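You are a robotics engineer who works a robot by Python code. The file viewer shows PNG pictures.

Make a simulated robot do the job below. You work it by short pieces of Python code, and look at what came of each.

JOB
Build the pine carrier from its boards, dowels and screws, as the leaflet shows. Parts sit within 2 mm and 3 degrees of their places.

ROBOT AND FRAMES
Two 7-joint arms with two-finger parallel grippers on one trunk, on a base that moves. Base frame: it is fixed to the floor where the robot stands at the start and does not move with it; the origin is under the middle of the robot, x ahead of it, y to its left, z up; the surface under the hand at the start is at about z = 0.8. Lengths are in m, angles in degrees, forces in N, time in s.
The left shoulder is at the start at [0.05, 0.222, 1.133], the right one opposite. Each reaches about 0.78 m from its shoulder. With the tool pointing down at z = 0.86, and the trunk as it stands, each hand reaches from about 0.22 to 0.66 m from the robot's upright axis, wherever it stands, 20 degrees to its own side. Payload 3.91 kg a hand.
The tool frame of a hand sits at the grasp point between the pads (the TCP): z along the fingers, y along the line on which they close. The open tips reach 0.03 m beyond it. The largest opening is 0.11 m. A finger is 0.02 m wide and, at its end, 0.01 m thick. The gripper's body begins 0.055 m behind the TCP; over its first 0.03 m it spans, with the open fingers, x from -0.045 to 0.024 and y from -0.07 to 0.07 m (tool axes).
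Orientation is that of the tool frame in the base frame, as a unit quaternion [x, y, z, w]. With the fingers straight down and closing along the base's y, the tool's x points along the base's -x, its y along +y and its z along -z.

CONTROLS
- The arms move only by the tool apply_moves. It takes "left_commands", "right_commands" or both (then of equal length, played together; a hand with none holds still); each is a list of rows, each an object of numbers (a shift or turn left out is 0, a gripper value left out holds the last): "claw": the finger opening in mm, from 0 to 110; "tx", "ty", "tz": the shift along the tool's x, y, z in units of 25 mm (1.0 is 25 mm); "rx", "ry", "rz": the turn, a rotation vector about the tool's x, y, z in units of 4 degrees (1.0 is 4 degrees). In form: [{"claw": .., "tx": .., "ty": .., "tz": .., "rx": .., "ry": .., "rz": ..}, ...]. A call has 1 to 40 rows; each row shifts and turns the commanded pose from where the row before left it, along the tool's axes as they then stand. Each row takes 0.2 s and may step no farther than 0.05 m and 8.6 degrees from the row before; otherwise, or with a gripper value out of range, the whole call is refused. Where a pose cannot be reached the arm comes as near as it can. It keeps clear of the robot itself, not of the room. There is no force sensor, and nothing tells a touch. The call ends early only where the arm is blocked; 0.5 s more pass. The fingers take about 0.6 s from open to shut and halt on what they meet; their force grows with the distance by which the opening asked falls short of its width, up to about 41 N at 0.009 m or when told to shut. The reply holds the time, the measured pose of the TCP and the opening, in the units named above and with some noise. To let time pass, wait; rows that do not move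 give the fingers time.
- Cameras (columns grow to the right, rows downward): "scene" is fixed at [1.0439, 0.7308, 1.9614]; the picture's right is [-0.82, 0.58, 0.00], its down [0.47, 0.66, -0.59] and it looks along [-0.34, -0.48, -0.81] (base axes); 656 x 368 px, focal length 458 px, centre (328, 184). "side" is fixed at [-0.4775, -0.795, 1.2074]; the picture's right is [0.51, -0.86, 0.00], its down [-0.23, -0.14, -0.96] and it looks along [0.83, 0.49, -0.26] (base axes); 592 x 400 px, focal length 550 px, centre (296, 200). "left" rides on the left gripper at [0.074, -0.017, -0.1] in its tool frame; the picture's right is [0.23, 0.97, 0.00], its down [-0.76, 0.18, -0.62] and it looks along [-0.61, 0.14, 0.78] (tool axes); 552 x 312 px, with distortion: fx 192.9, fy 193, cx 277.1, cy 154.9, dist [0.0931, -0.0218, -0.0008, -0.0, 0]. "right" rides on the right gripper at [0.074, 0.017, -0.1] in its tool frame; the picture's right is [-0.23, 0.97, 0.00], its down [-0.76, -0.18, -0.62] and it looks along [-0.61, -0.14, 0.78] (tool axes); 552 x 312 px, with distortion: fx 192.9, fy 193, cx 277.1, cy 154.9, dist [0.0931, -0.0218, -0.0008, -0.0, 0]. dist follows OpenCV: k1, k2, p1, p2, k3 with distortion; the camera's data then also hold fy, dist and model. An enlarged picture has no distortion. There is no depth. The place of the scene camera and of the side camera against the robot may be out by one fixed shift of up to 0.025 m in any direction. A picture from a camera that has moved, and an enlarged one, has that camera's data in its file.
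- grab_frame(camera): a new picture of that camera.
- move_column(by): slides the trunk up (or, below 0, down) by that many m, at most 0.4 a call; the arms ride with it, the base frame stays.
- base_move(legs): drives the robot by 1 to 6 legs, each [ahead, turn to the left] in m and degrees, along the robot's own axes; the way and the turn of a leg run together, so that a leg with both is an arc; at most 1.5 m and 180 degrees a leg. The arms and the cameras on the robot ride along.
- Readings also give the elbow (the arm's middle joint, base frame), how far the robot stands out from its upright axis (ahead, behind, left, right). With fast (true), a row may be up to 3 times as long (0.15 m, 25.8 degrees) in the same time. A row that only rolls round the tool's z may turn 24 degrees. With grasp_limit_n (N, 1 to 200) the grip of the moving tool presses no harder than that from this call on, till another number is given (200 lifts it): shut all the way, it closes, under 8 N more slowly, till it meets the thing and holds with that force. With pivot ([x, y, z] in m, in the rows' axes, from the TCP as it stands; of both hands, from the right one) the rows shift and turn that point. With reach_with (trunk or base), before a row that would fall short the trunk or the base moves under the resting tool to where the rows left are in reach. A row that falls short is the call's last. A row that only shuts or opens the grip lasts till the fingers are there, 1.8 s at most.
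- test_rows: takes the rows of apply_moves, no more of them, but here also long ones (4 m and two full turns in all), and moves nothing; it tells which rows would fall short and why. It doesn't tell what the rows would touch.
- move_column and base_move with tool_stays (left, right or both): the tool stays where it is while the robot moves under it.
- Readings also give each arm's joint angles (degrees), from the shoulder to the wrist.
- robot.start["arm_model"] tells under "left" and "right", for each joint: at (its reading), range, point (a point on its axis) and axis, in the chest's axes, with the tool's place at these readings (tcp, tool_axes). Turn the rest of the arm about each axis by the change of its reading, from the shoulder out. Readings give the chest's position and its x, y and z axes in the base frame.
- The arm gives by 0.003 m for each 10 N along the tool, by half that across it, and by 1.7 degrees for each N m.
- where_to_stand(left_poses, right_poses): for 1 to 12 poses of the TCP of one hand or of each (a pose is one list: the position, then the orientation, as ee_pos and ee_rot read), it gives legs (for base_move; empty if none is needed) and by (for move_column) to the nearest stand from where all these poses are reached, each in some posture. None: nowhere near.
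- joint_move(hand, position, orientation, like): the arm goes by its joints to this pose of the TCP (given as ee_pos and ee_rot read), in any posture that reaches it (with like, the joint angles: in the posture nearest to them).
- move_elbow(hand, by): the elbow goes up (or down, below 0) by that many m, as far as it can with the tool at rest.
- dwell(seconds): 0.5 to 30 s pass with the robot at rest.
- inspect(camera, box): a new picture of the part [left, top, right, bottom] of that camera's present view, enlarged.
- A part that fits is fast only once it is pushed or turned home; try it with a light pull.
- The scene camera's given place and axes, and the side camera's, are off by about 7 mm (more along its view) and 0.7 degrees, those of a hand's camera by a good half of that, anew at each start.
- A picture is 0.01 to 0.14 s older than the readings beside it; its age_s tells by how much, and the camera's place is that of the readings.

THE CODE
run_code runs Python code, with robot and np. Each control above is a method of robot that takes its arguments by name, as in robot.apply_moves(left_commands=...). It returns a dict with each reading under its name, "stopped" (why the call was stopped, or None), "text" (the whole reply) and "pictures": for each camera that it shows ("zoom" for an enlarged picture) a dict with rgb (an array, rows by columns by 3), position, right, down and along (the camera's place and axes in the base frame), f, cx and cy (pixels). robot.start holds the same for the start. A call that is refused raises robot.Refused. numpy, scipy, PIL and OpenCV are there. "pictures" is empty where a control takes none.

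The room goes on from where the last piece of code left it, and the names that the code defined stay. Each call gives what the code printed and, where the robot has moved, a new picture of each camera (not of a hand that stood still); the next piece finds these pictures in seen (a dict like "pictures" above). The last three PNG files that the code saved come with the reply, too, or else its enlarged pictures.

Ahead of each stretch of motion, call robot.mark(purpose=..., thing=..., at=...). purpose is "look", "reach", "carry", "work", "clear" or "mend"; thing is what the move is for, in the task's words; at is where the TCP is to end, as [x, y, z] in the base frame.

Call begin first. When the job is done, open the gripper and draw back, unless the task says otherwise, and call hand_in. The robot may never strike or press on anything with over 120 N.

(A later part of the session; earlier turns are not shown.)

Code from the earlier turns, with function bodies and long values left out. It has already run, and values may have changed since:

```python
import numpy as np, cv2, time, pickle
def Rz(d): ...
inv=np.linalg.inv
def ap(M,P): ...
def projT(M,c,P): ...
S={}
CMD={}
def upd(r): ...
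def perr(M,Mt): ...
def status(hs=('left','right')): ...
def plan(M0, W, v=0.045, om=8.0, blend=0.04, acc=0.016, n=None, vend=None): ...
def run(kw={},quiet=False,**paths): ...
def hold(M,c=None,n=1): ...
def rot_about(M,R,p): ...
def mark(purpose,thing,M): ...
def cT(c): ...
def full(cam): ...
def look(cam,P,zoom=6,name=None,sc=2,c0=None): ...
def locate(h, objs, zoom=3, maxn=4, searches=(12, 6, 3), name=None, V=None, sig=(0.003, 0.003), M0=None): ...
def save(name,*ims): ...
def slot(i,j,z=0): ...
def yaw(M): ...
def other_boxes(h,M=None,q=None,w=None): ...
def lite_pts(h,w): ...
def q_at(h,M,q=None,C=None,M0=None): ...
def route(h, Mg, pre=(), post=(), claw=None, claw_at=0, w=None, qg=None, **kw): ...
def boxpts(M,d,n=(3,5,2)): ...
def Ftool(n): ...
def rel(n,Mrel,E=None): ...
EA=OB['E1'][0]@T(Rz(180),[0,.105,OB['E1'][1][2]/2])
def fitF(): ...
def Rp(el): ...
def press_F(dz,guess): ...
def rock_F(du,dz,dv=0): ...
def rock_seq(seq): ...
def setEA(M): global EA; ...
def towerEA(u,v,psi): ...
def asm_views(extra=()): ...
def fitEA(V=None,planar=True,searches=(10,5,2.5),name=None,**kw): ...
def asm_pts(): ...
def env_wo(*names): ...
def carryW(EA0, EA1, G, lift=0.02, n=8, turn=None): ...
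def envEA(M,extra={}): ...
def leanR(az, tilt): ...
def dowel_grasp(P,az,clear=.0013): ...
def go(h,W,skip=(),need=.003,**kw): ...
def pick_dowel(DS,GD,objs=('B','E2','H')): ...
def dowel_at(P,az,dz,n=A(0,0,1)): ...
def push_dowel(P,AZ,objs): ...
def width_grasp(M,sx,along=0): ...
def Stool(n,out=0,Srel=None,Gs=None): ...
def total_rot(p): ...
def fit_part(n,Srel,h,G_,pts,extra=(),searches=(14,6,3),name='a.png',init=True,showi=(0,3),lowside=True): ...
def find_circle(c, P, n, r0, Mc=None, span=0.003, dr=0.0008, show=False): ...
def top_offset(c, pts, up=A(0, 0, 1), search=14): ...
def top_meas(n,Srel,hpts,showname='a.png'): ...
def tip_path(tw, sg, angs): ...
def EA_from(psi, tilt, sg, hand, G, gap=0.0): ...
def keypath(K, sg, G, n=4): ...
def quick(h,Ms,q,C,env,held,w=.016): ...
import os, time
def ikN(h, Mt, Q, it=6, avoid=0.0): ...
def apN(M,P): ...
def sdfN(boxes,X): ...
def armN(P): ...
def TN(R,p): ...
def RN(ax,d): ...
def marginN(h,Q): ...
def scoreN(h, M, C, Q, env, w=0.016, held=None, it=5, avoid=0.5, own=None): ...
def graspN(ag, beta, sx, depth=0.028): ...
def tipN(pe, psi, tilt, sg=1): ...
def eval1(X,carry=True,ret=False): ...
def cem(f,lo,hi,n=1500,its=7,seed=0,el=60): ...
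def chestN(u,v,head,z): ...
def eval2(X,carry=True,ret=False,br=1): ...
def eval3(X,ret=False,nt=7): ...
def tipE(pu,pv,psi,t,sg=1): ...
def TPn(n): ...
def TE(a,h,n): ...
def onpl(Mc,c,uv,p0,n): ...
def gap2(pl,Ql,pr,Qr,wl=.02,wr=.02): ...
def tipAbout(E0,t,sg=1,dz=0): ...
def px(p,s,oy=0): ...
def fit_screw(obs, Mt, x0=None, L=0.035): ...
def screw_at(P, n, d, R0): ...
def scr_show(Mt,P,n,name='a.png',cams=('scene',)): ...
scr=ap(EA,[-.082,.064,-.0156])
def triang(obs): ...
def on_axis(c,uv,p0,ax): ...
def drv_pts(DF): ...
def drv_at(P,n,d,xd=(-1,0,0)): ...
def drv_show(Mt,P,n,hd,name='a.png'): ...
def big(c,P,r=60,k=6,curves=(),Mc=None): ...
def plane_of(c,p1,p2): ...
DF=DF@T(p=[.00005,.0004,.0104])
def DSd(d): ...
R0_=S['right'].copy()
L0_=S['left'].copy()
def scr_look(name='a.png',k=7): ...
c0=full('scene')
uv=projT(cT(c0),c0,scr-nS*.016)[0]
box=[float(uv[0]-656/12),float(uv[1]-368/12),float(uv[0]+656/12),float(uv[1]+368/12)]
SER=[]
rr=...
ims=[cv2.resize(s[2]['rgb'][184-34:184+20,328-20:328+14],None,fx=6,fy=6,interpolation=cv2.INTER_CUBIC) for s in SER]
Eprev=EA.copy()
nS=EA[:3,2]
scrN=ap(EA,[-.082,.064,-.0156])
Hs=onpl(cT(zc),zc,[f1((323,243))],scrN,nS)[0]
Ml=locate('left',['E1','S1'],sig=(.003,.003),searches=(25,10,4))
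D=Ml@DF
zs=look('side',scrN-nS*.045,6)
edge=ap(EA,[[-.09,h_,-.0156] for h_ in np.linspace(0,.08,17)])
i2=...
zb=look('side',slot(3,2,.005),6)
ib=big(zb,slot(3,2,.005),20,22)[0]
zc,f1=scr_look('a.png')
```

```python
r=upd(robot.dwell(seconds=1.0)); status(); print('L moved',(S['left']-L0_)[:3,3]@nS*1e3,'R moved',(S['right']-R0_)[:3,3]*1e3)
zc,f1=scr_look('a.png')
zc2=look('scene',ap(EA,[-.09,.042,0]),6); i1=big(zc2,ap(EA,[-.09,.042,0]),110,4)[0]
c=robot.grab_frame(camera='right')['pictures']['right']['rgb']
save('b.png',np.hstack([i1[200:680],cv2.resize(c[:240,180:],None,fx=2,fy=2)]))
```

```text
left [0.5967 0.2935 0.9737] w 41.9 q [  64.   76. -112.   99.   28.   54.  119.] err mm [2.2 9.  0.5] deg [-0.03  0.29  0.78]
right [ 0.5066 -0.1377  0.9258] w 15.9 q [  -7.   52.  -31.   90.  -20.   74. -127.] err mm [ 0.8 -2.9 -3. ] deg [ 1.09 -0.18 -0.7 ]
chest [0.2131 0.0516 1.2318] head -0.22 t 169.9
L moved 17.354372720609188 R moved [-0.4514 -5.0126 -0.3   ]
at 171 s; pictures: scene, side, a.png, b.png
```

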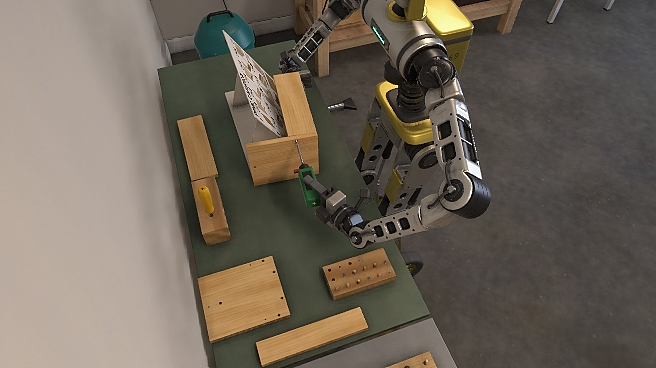

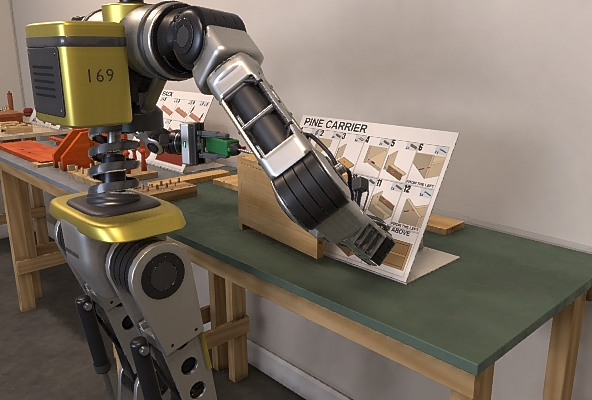

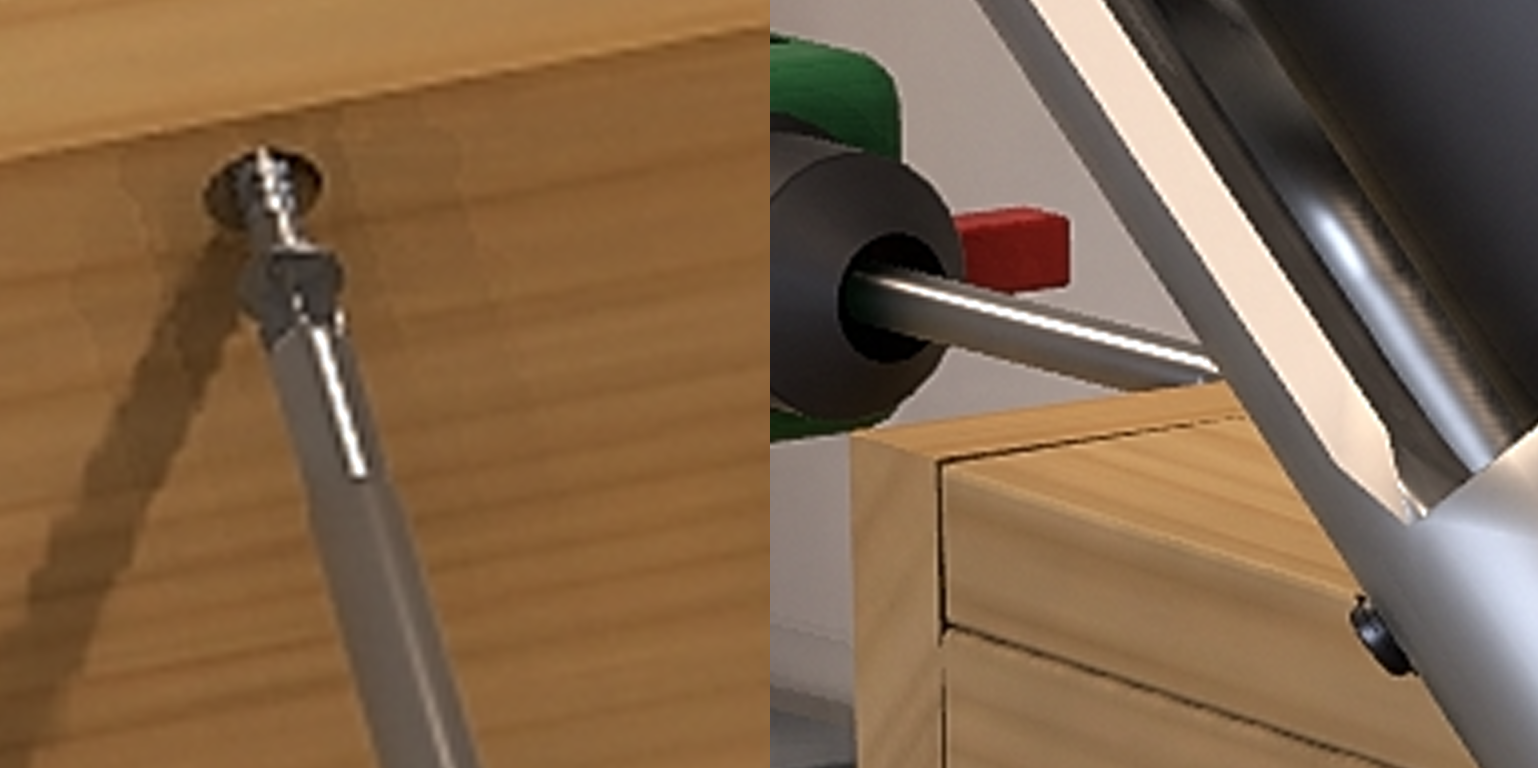

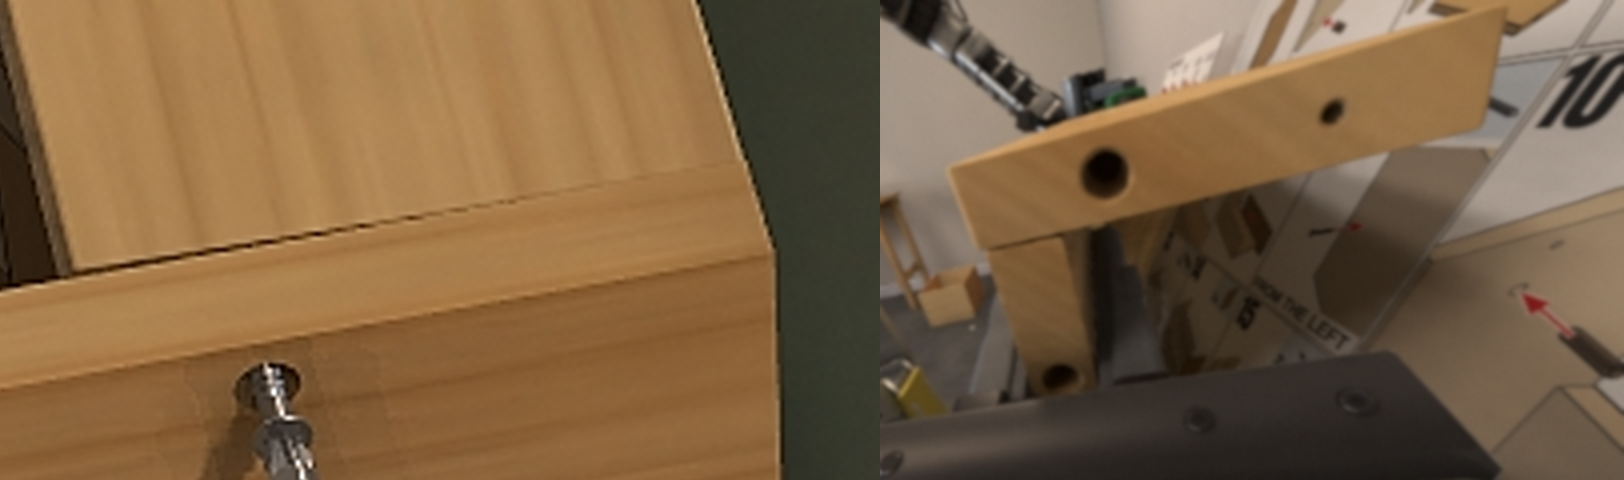

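```python
ims=[]
for i in range(4):
    r=upd(robot.dwell(seconds=.5)); print(S['clock'],'L moved %.2f'%((S['left']-L0_)[:3,3]@nS*1e3),'R',((S['right']-R0_)[:3,3]*1e3).round(1))
    rr=robot.inspect(camera='scene',box=box)['pictures']['zoom']; ims.append(cv2.resize(rr['rgb'][184-44:184+16,328-26:328+10],None,fx=10,fy=10,interpolation=cv2.INTER_CUBIC))
save('a.png',np.hstack(ims))
```

```text
172.4 L moved 17.45 R [-0.5 -5.  -0.2]
172.9 L moved 17.45 R [-0.5 -5.  -0.2]
173.4 L moved 17.45 R [-0.5 -5.  -0.2]
174.0 L moved 17.45 R [-0.5 -5.  -0.2]
at 174 s; pictures: scene, side, a.png
```

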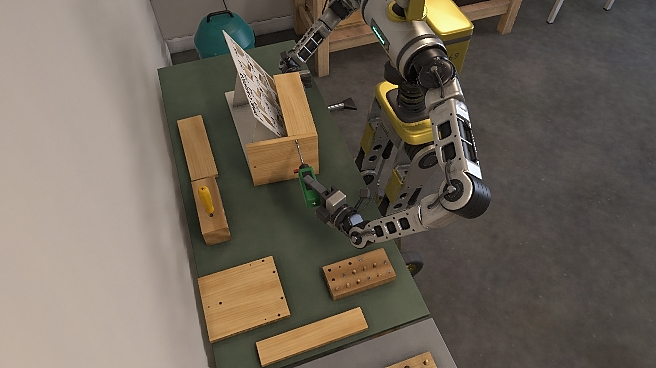

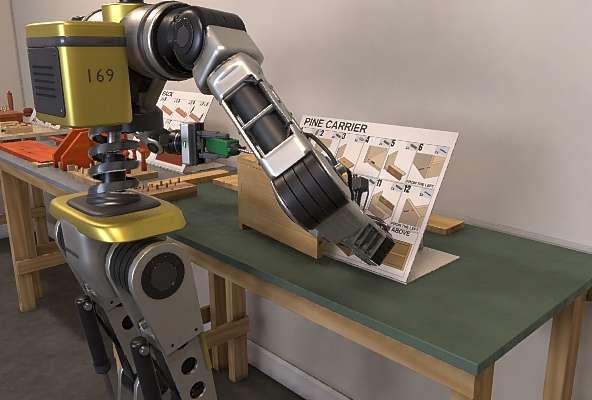

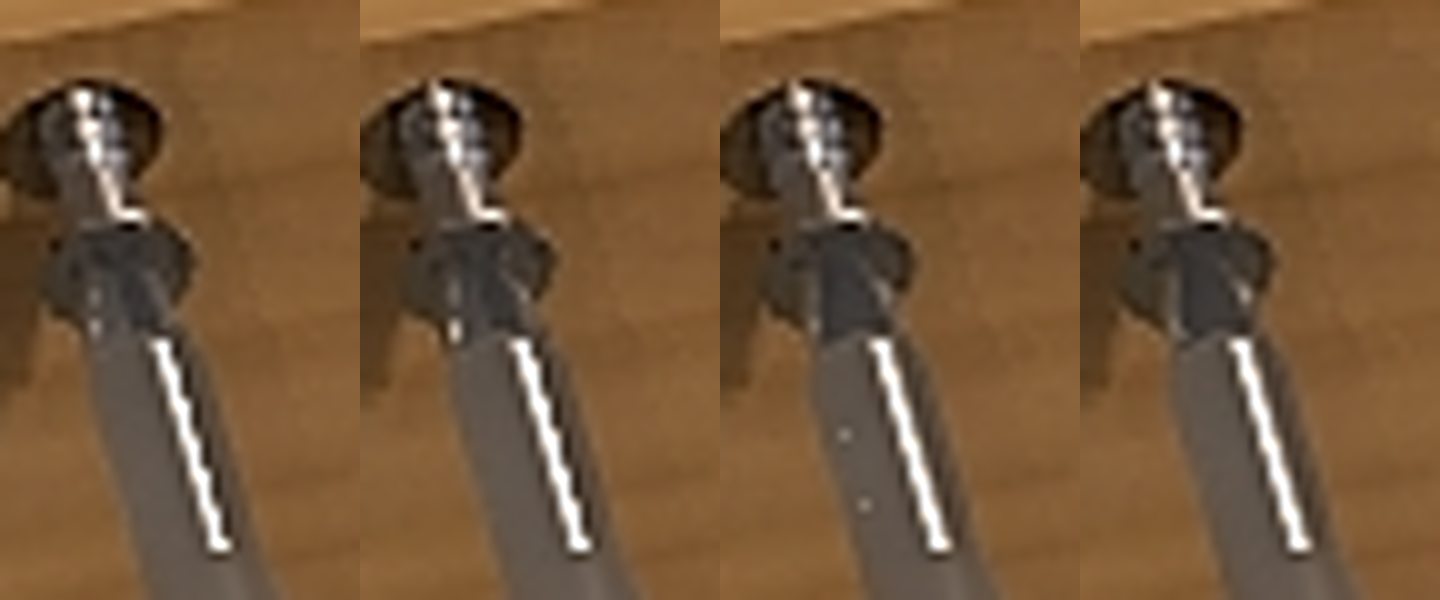

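```python
RH0=CMD['right'].copy()
def RHy(d): return rot_about(RH0,Rz(d),RH0[:3,3])
def feed(d0,d1,y0,y1,step=.0005,wait=2):
    n=int(round(abs(d1-d0)/step)); f=np.linspace(0,1,n+1)[1:]
    r=run(left=[(DSd(d0+(d1-d0)*k),None) for k in f]+hold(DSd(d1),None,wait),right=[(RHy(y0+(y1-y0)*k),None) for k in f]); print('L moved',(S['left']-L0_)[:3,3]@nS*1e3,'R moved',(S['right']-R0_)[:3,3]*1e3)
def gap_look():
    zc2=look('scene',ap(EA,[-.09,.042,0]),6); i1=big(zc2,ap(EA,[-.09,.042,0]),110,5)[0]
    c=robot.grab_frame(camera='right')['pictures']['right']['rgb']; save('a.png',np.hstack([i1[220:820],cv2.resize(c[:240,180:500],None,fx=2.5,fy=2.5)]))
feed(.026,.032,0,1.2); gap_look()
```

```text
left joints allow a turn about the tool's z of : [300.0, -60.0]
right joints allow a turn about the tool's z of : [330.0, -80.0]
left [0.597  0.2895 0.9741] w 41.9 q [  64.   76. -112.  100.   29.   53.  118.] err mm [ 3.1 11.   0.9] deg [-0.16  0.41  0.94]
right [ 0.5071 -0.1388  0.9232] w 15.9 q [  -6.   51.  -31.   90.  -20.   75. -126.] err mm [ 1.4 -4.  -5.6] deg [ 1.03 -0.16 -1.5 ]
chest [0.2134 0.0518 1.2318] head -0.22 t 176.8
L moved 21.279267315071948 R moved [ 0.068  -6.1127 -2.9   ]
at 177 s; pictures: scene, side, a.png
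```

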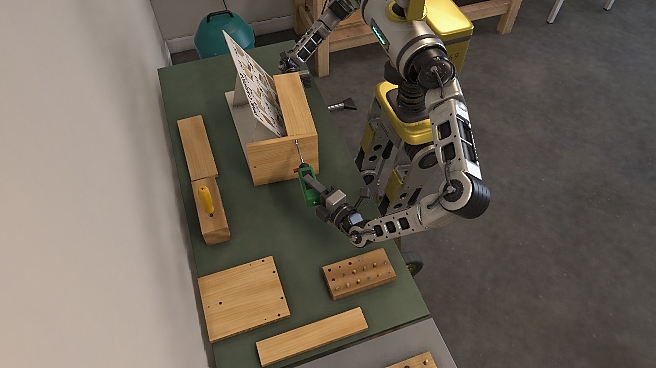

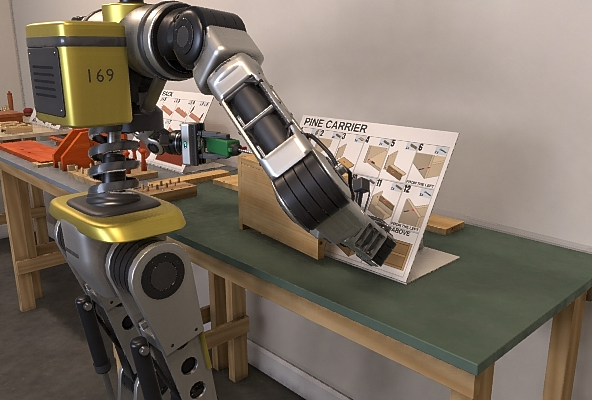

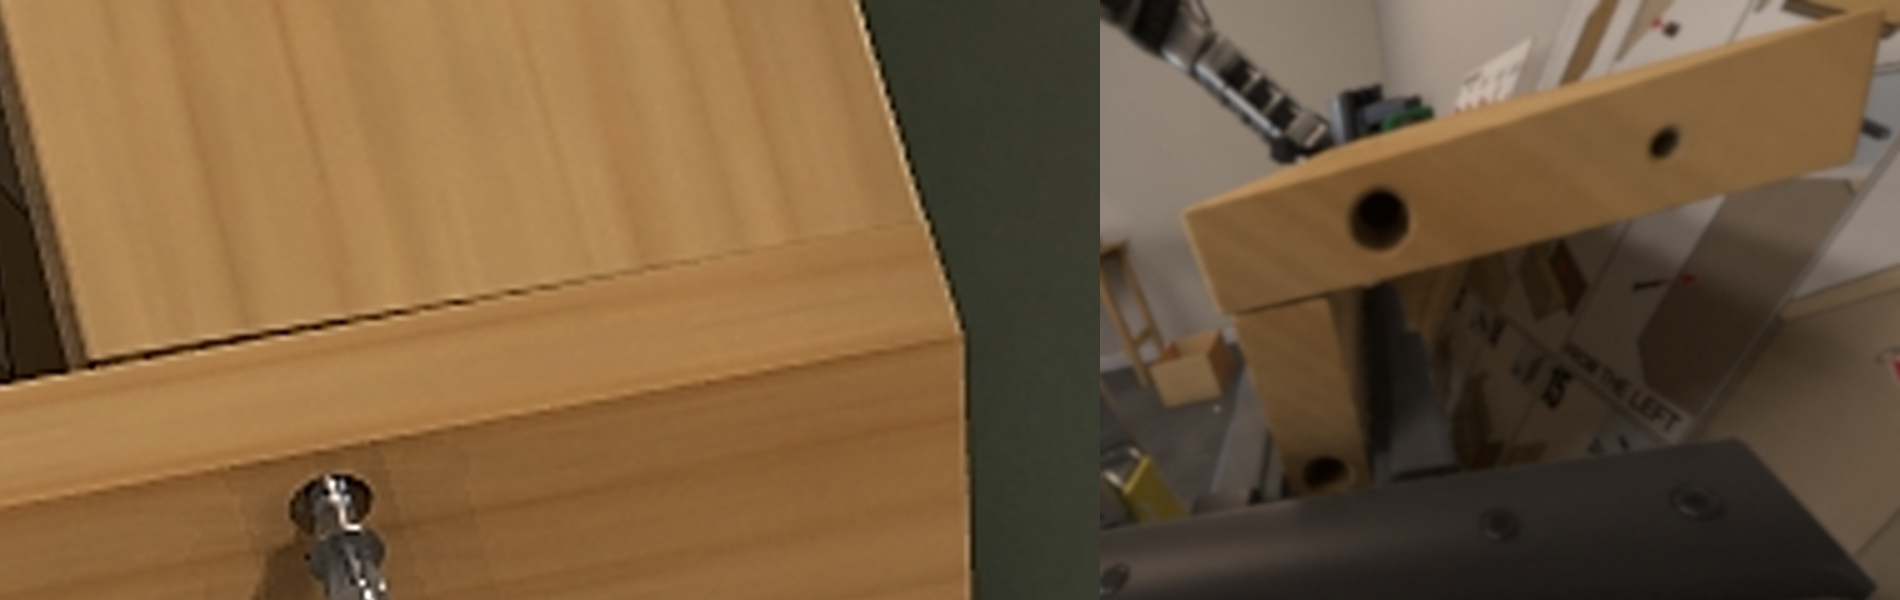

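```python
ims=[]
for i in range(3):
    rr=robot.inspect(camera='scene',box=box)['pictures']['zoom']; ims.append(cv2.resize(rr['rgb'][184-48:184+12,328-30:328+6],None,fx=10,fy=10,interpolation=cv2.INTER_CUBIC)); time.sleep(.3)
r=upd(robot.dwell(seconds=.5)); status(); print(S['clock'],'L moved %.2f'%((S['left']-L0_)[:3,3]@nS*1e3),'R',((S['right']-R0_)[:3,3]*1e3).round(1))
for i in range(5):
    rr=robot.inspect(camera='scene',box=box)['pictures']['zoom']; ims.append(cv2.resize(rr['rgb'][184-48:184+12,328-30:328+6],None,fx=10,fy=10,interpolation=cv2.INTER_CUBIC)); print(rr['age_s']); time.sleep(.04)
save('a.png',np.hstack(ims[:4]),np.hstack(ims[4:]))
```

```text
left [0.5959 0.2885 0.9748] w 41.9 q [  64.   76. -112.  100.   29.   53.  118.] err mm [ 1.9 10.   1.6] deg [-0.16  0.41  0.78]
right [ 0.5072 -0.1388  0.9234] w 15.9 q [  -6.   52.  -31.   90.  -20.   75. -126.] err mm [ 1.5 -4.  -5.4] deg [ 0.98 -0.19 -1.79]
chest [0.2134 0.0517 1.2318] head -0.22 t 180.7
180.7 L moved 22.43 R [ 0.2 -6.1 -2.7]
0.048
0.051
0.055
0.025
0.039
at 181 s; pictures: scene, side, a.png
```

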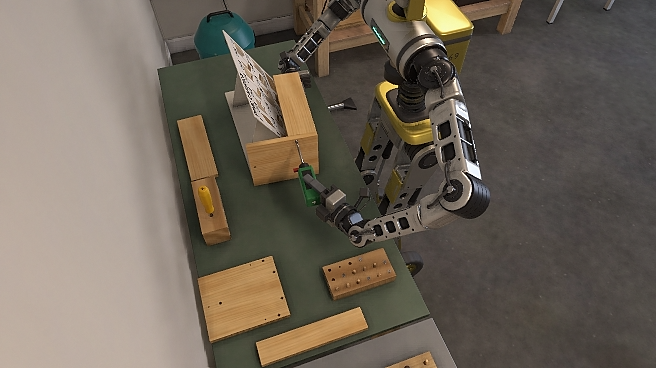

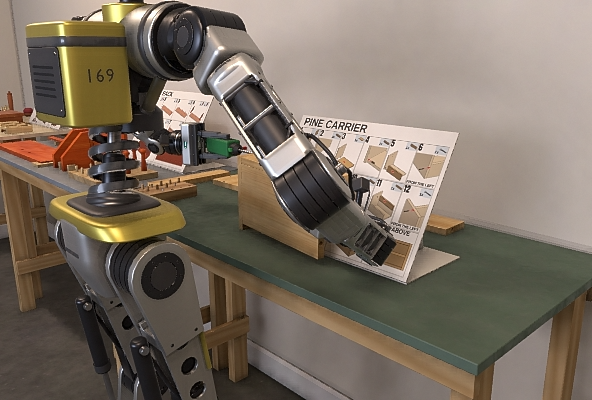

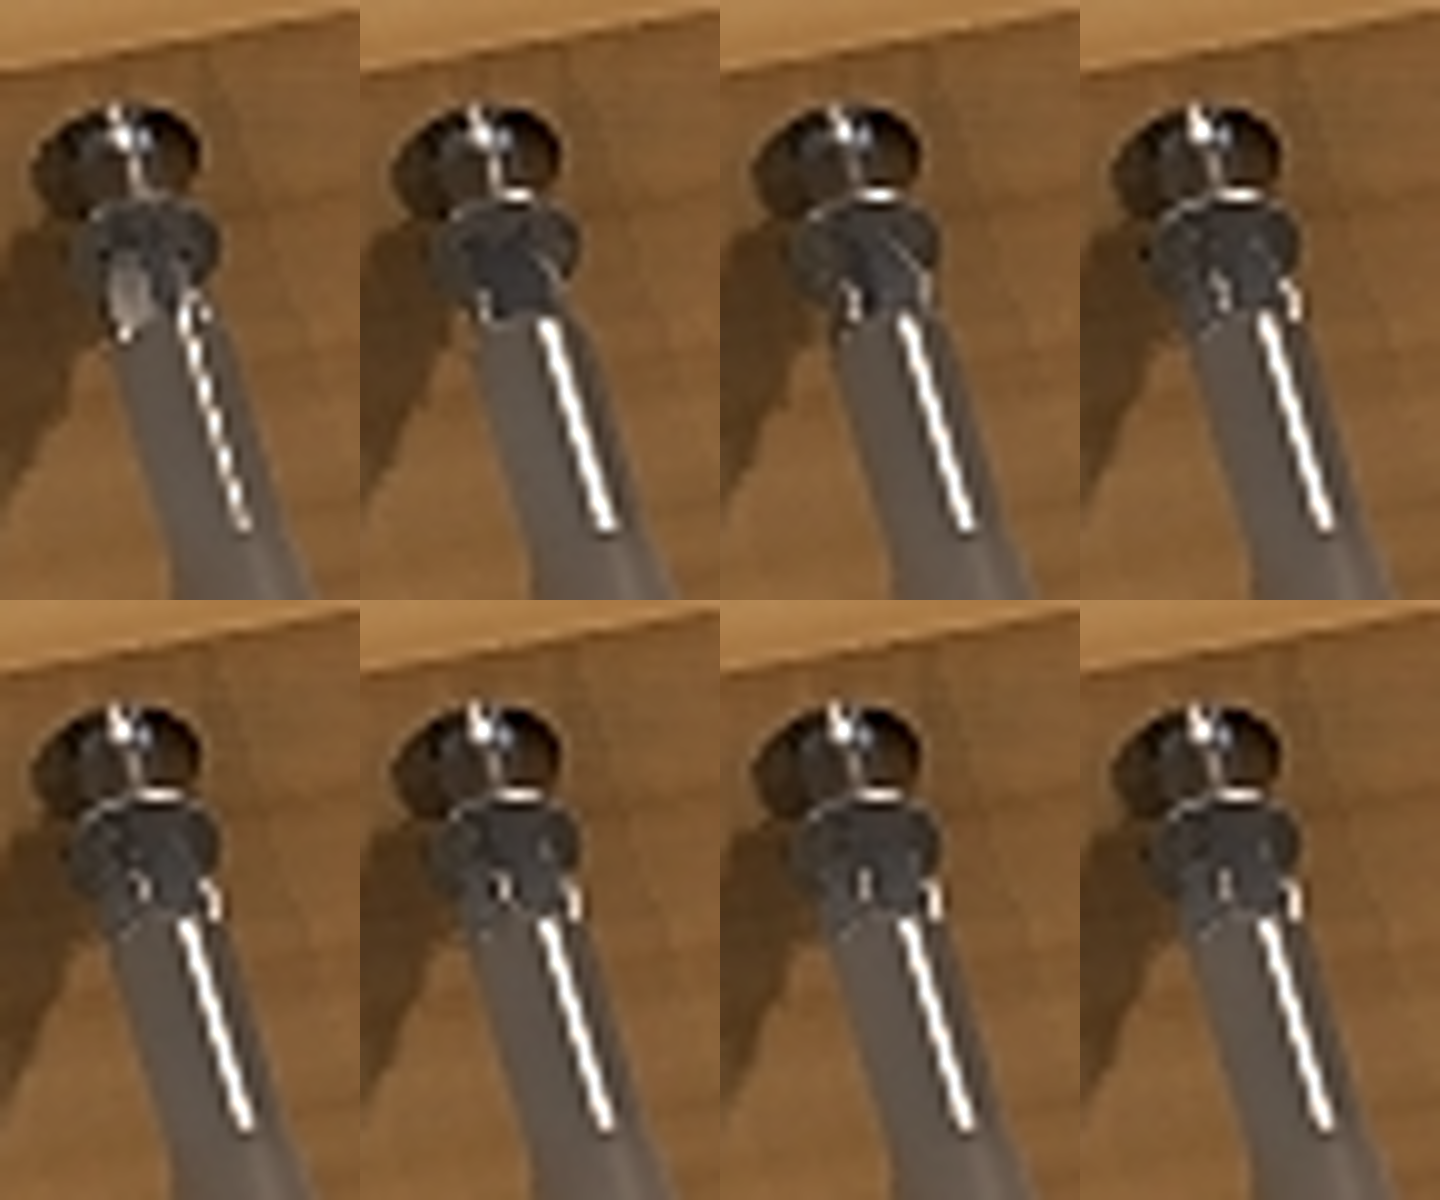

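```python
feed(.032,.040,1.2,2.2,step=.0004,wait=5); gap_look()
```

```text
left joints allow a turn about the tool's z of : [300.0, -60.0]
right joints allow a turn about the tool's z of : [330.0, -80.0]
left [0.5951 0.2831 0.9729] w 41.9 q [  63.   75. -112.  100.   29.   52.  118.] err mm [ 1.9 12.6 -0.2] deg [-0.19  0.74  0.94]
right [ 0.5071 -0.1409  0.9229] w 15.9 q [  -6.   52.  -31.   90.  -20.   75. -126.] err mm [ 1.3 -6.1 -5.9] deg [ 0.61 -0.02 -2.53]
chest [0.2133 0.0518 1.2318] head -0.22 t 186.1
L moved 27.80577808044433 R moved [ 0.0356 -8.2005 -3.2   ]
at 186 s; pictures: scene, left, side, a.png
```

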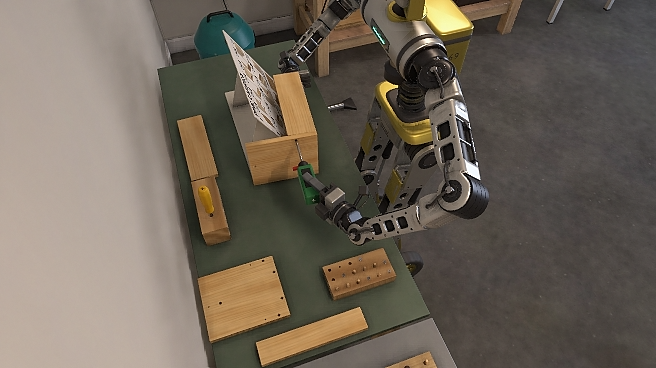

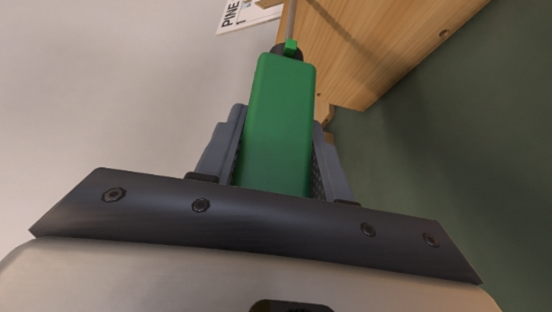

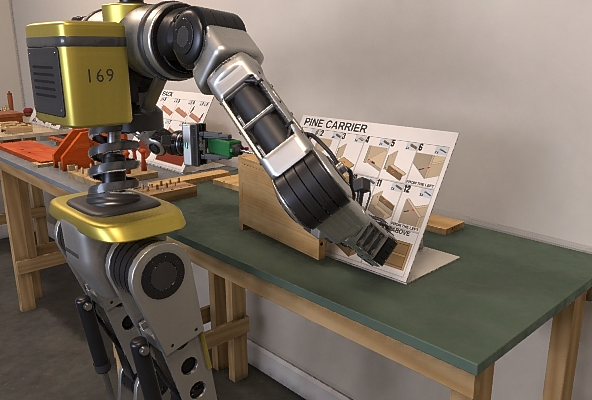

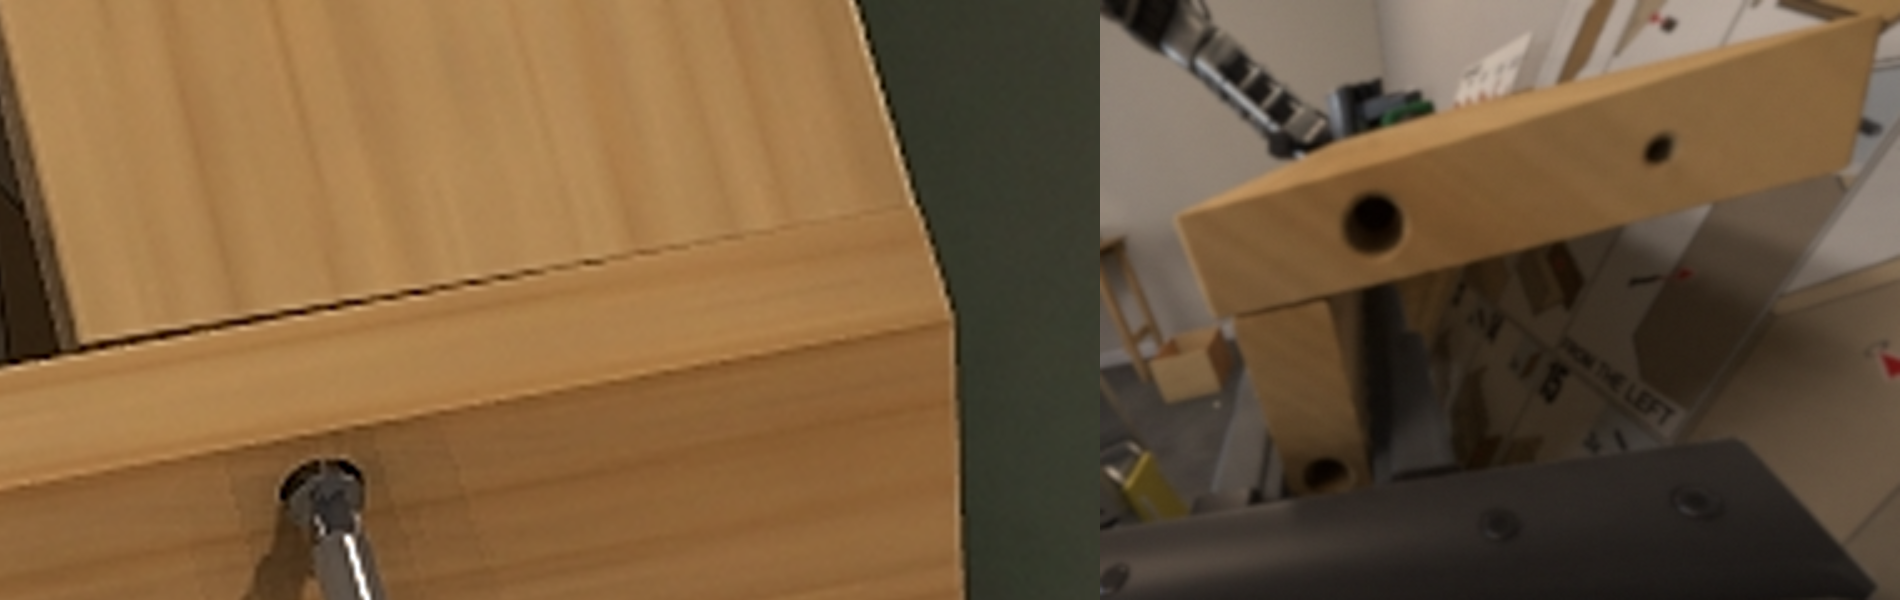

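```python
feed(.040,.047,2.2,2.8,step=.0005,wait=5); gap_look()
```

```text
left joints allow a turn about the tool's z of : [300.0, -60.0]
right joints allow a turn about the tool's z of : [330.0, -80.0]
left [0.5957 0.2773 0.9729] w 41.9 q [  64.   74. -114.  101.   31.   52.  116.] err mm [ 3.1 13.7 -0.1] deg [-0.3   1.05  1.11]
right [ 0.5078 -0.143   0.9245] w 15.9 q [  -6.   51.  -31.   88.  -20.   76. -126.] err mm [ 2.  -8.2 -4.3] deg [ 0.54  0.02 -2.95]
chest [0.213  0.0532 1.2336] head -0.22 t 192.1
L moved 33.58007909734568 R moved [  0.7312 -10.2901  -1.6   ]
at 192 s; pictures: scene, left, side, a.png
```

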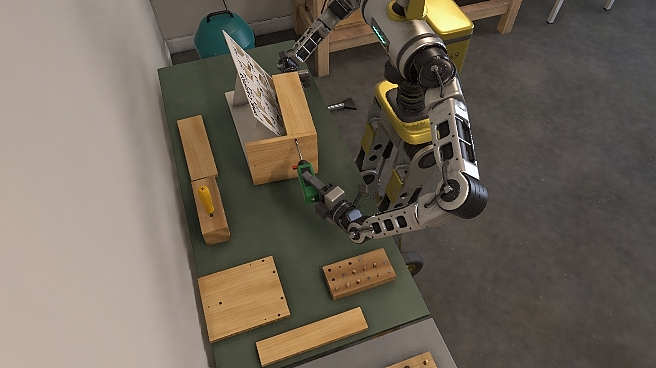

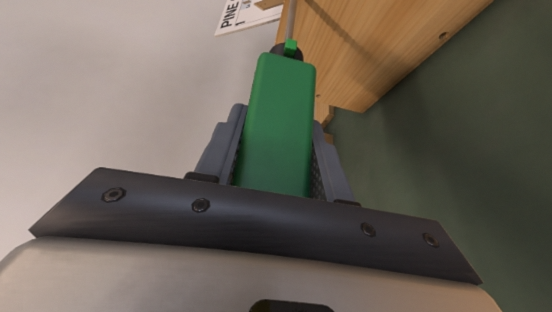

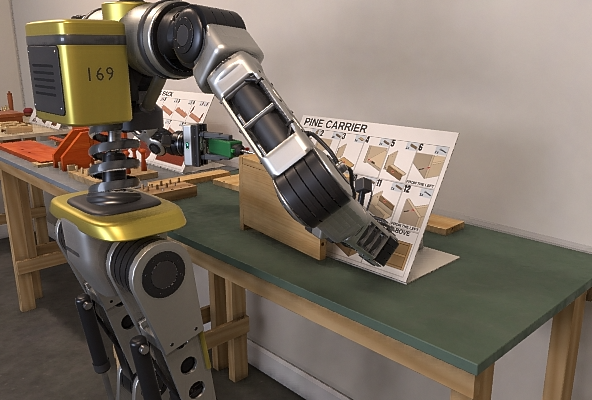

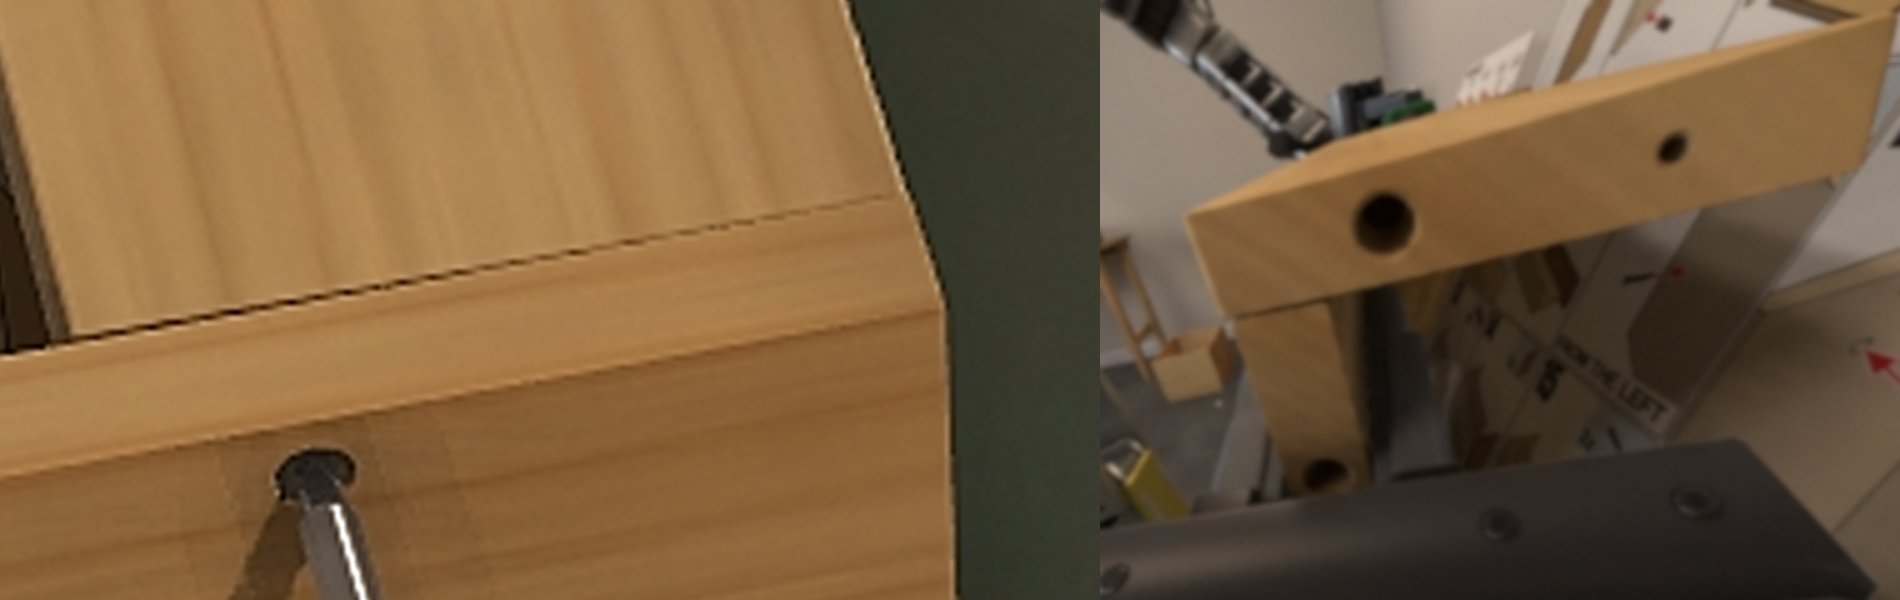

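```python
r=upd(robot.dwell(seconds=.5)); status(); print(S['clock'],'L moved %.2f'%((S['left']-L0_)[:3,3]@nS*1e3),'R',((S['right']-R0_)[:3,3]*1e3).round(1))
gap_look(); ims=[]
for i in range(4):
    rr=robot.inspect(camera='scene',box=box)['pictures']['zoom']; ims.append(cv2.resize(rr['rgb'][184-52:184-4,328-32:328+4],None,fx=10,fy=10,interpolation=cv2.INTER_CUBIC)); time.sleep(.15)
save('b.png',np.hstack(ims))
```

```text
left [0.5957 0.2772 0.9729] w 41.9 q [  64.   74. -114.  101.   31.   52.  116.] err mm [ 3.1 13.7 -0.1] deg [-0.3   1.05  1.11]
right [ 0.5078 -0.143   0.9245] w 15.9 q [  -6.   51.  -31.   88.  -20.   76. -126.] err mm [ 2.  -8.2 -4.3] deg [ 0.54  0.02 -2.95]
chest [0.213  0.0532 1.2337] head -0.22 t 193.1
193.1 L moved 33.67 R [  0.7 -10.3  -1.6]
at 193 s; pictures: scene, side, a.png, b.png
```

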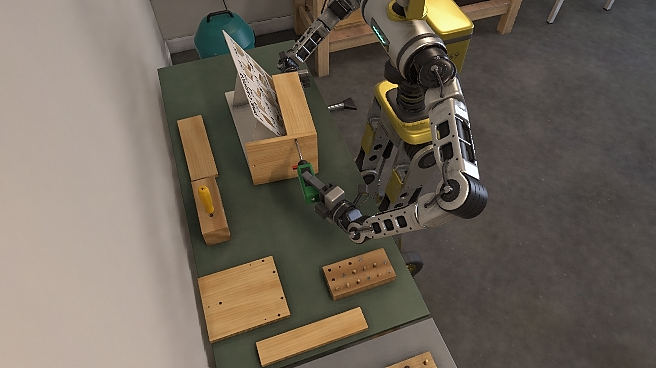

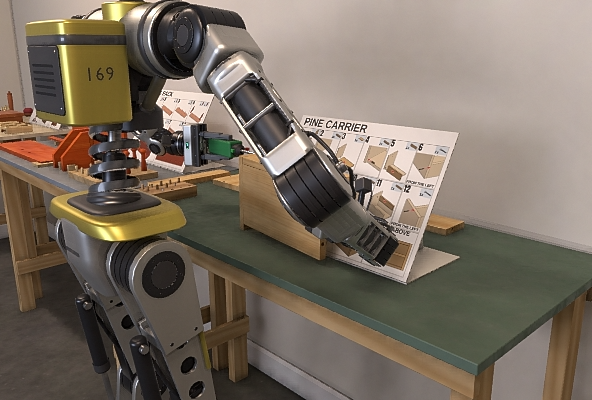

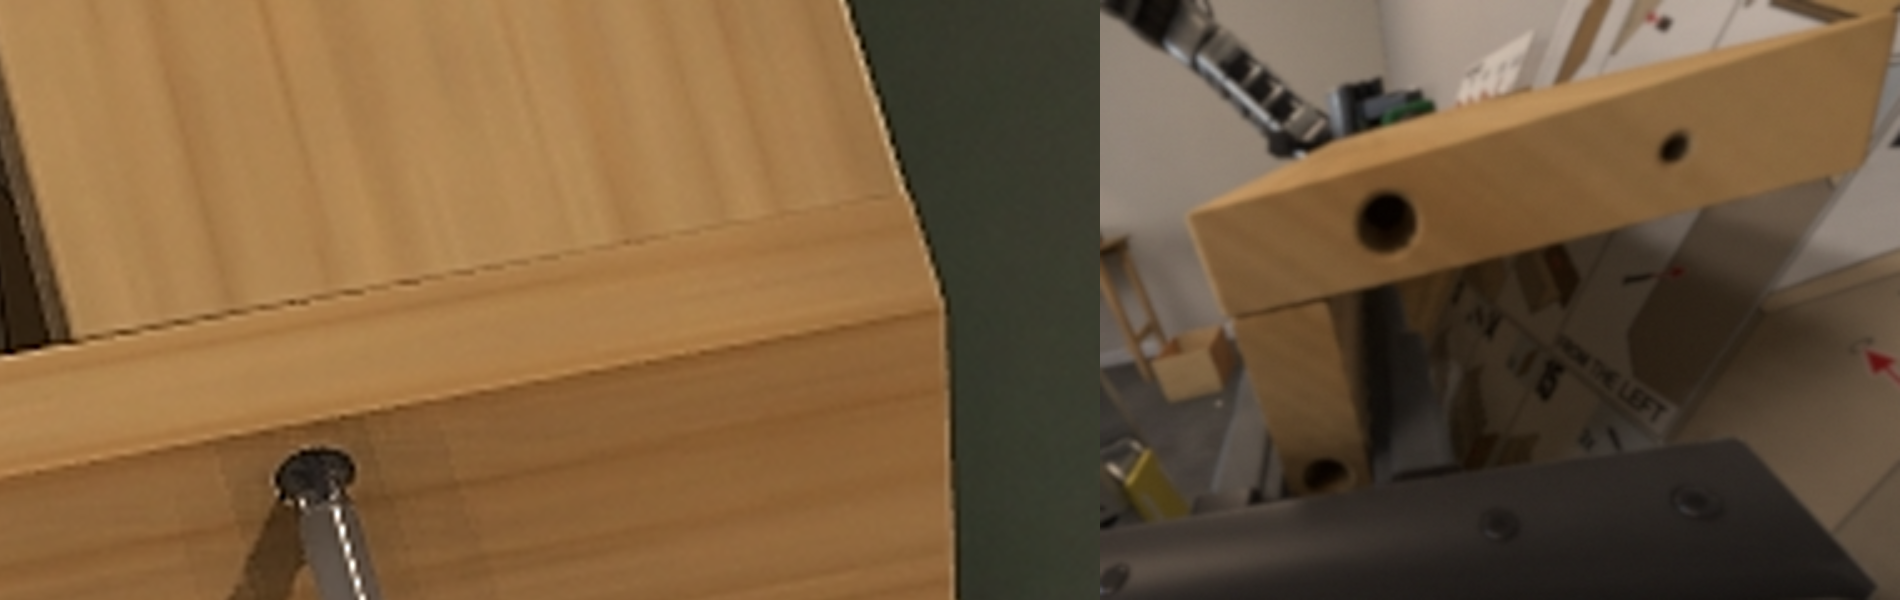

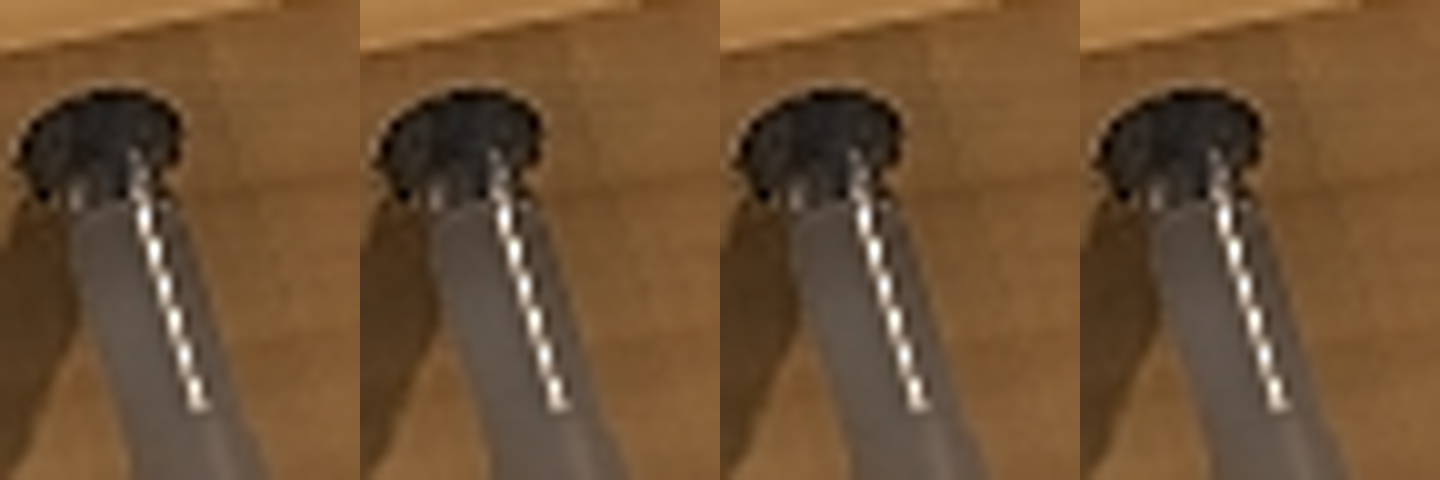

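```python
feed(.047,.051,2.8,3.2,step=.001,wait=3); gap_look(); ims=[]
for i in range(4):
    rr=robot.inspect(camera='scene',box=box)['pictures']['zoom']; ims.append(cv2.resize(rr['rgb'][184-54:184-6,328-32:328+4],None,fx=10,fy=10,interpolation=cv2.INTER_CUBIC)); time.sleep(.25)
save('b.png',np.hstack(ims))
```

```text
left joints allow a turn about the tool's z of : [360.0, -60.0]
right joints allow a turn about the tool's z of : [330.0, -80.0]
left [0.5964 0.2769 0.9741] w 41.9 q [  64.   74. -114.  101.   31.   51.  116.] err mm [ 4.2 17.3  1.1] deg [-0.43  1.43  1.35]
right [ 0.5085 -0.1437  0.923 ] w 16.0 q [  -6.   52.  -31.   88.  -20.   76. -126.] err mm [ 2.7 -8.9 -5.8] deg [ 0.22 -0.14 -3.37]
chest [0.213  0.0531 1.2336] head -0.22 t 194.6
L moved 33.91591998898293 R moved [  1.4575 -11.0198  -3.1   ]
at 195 s; pictures: scene, side, a.png, b.png
```

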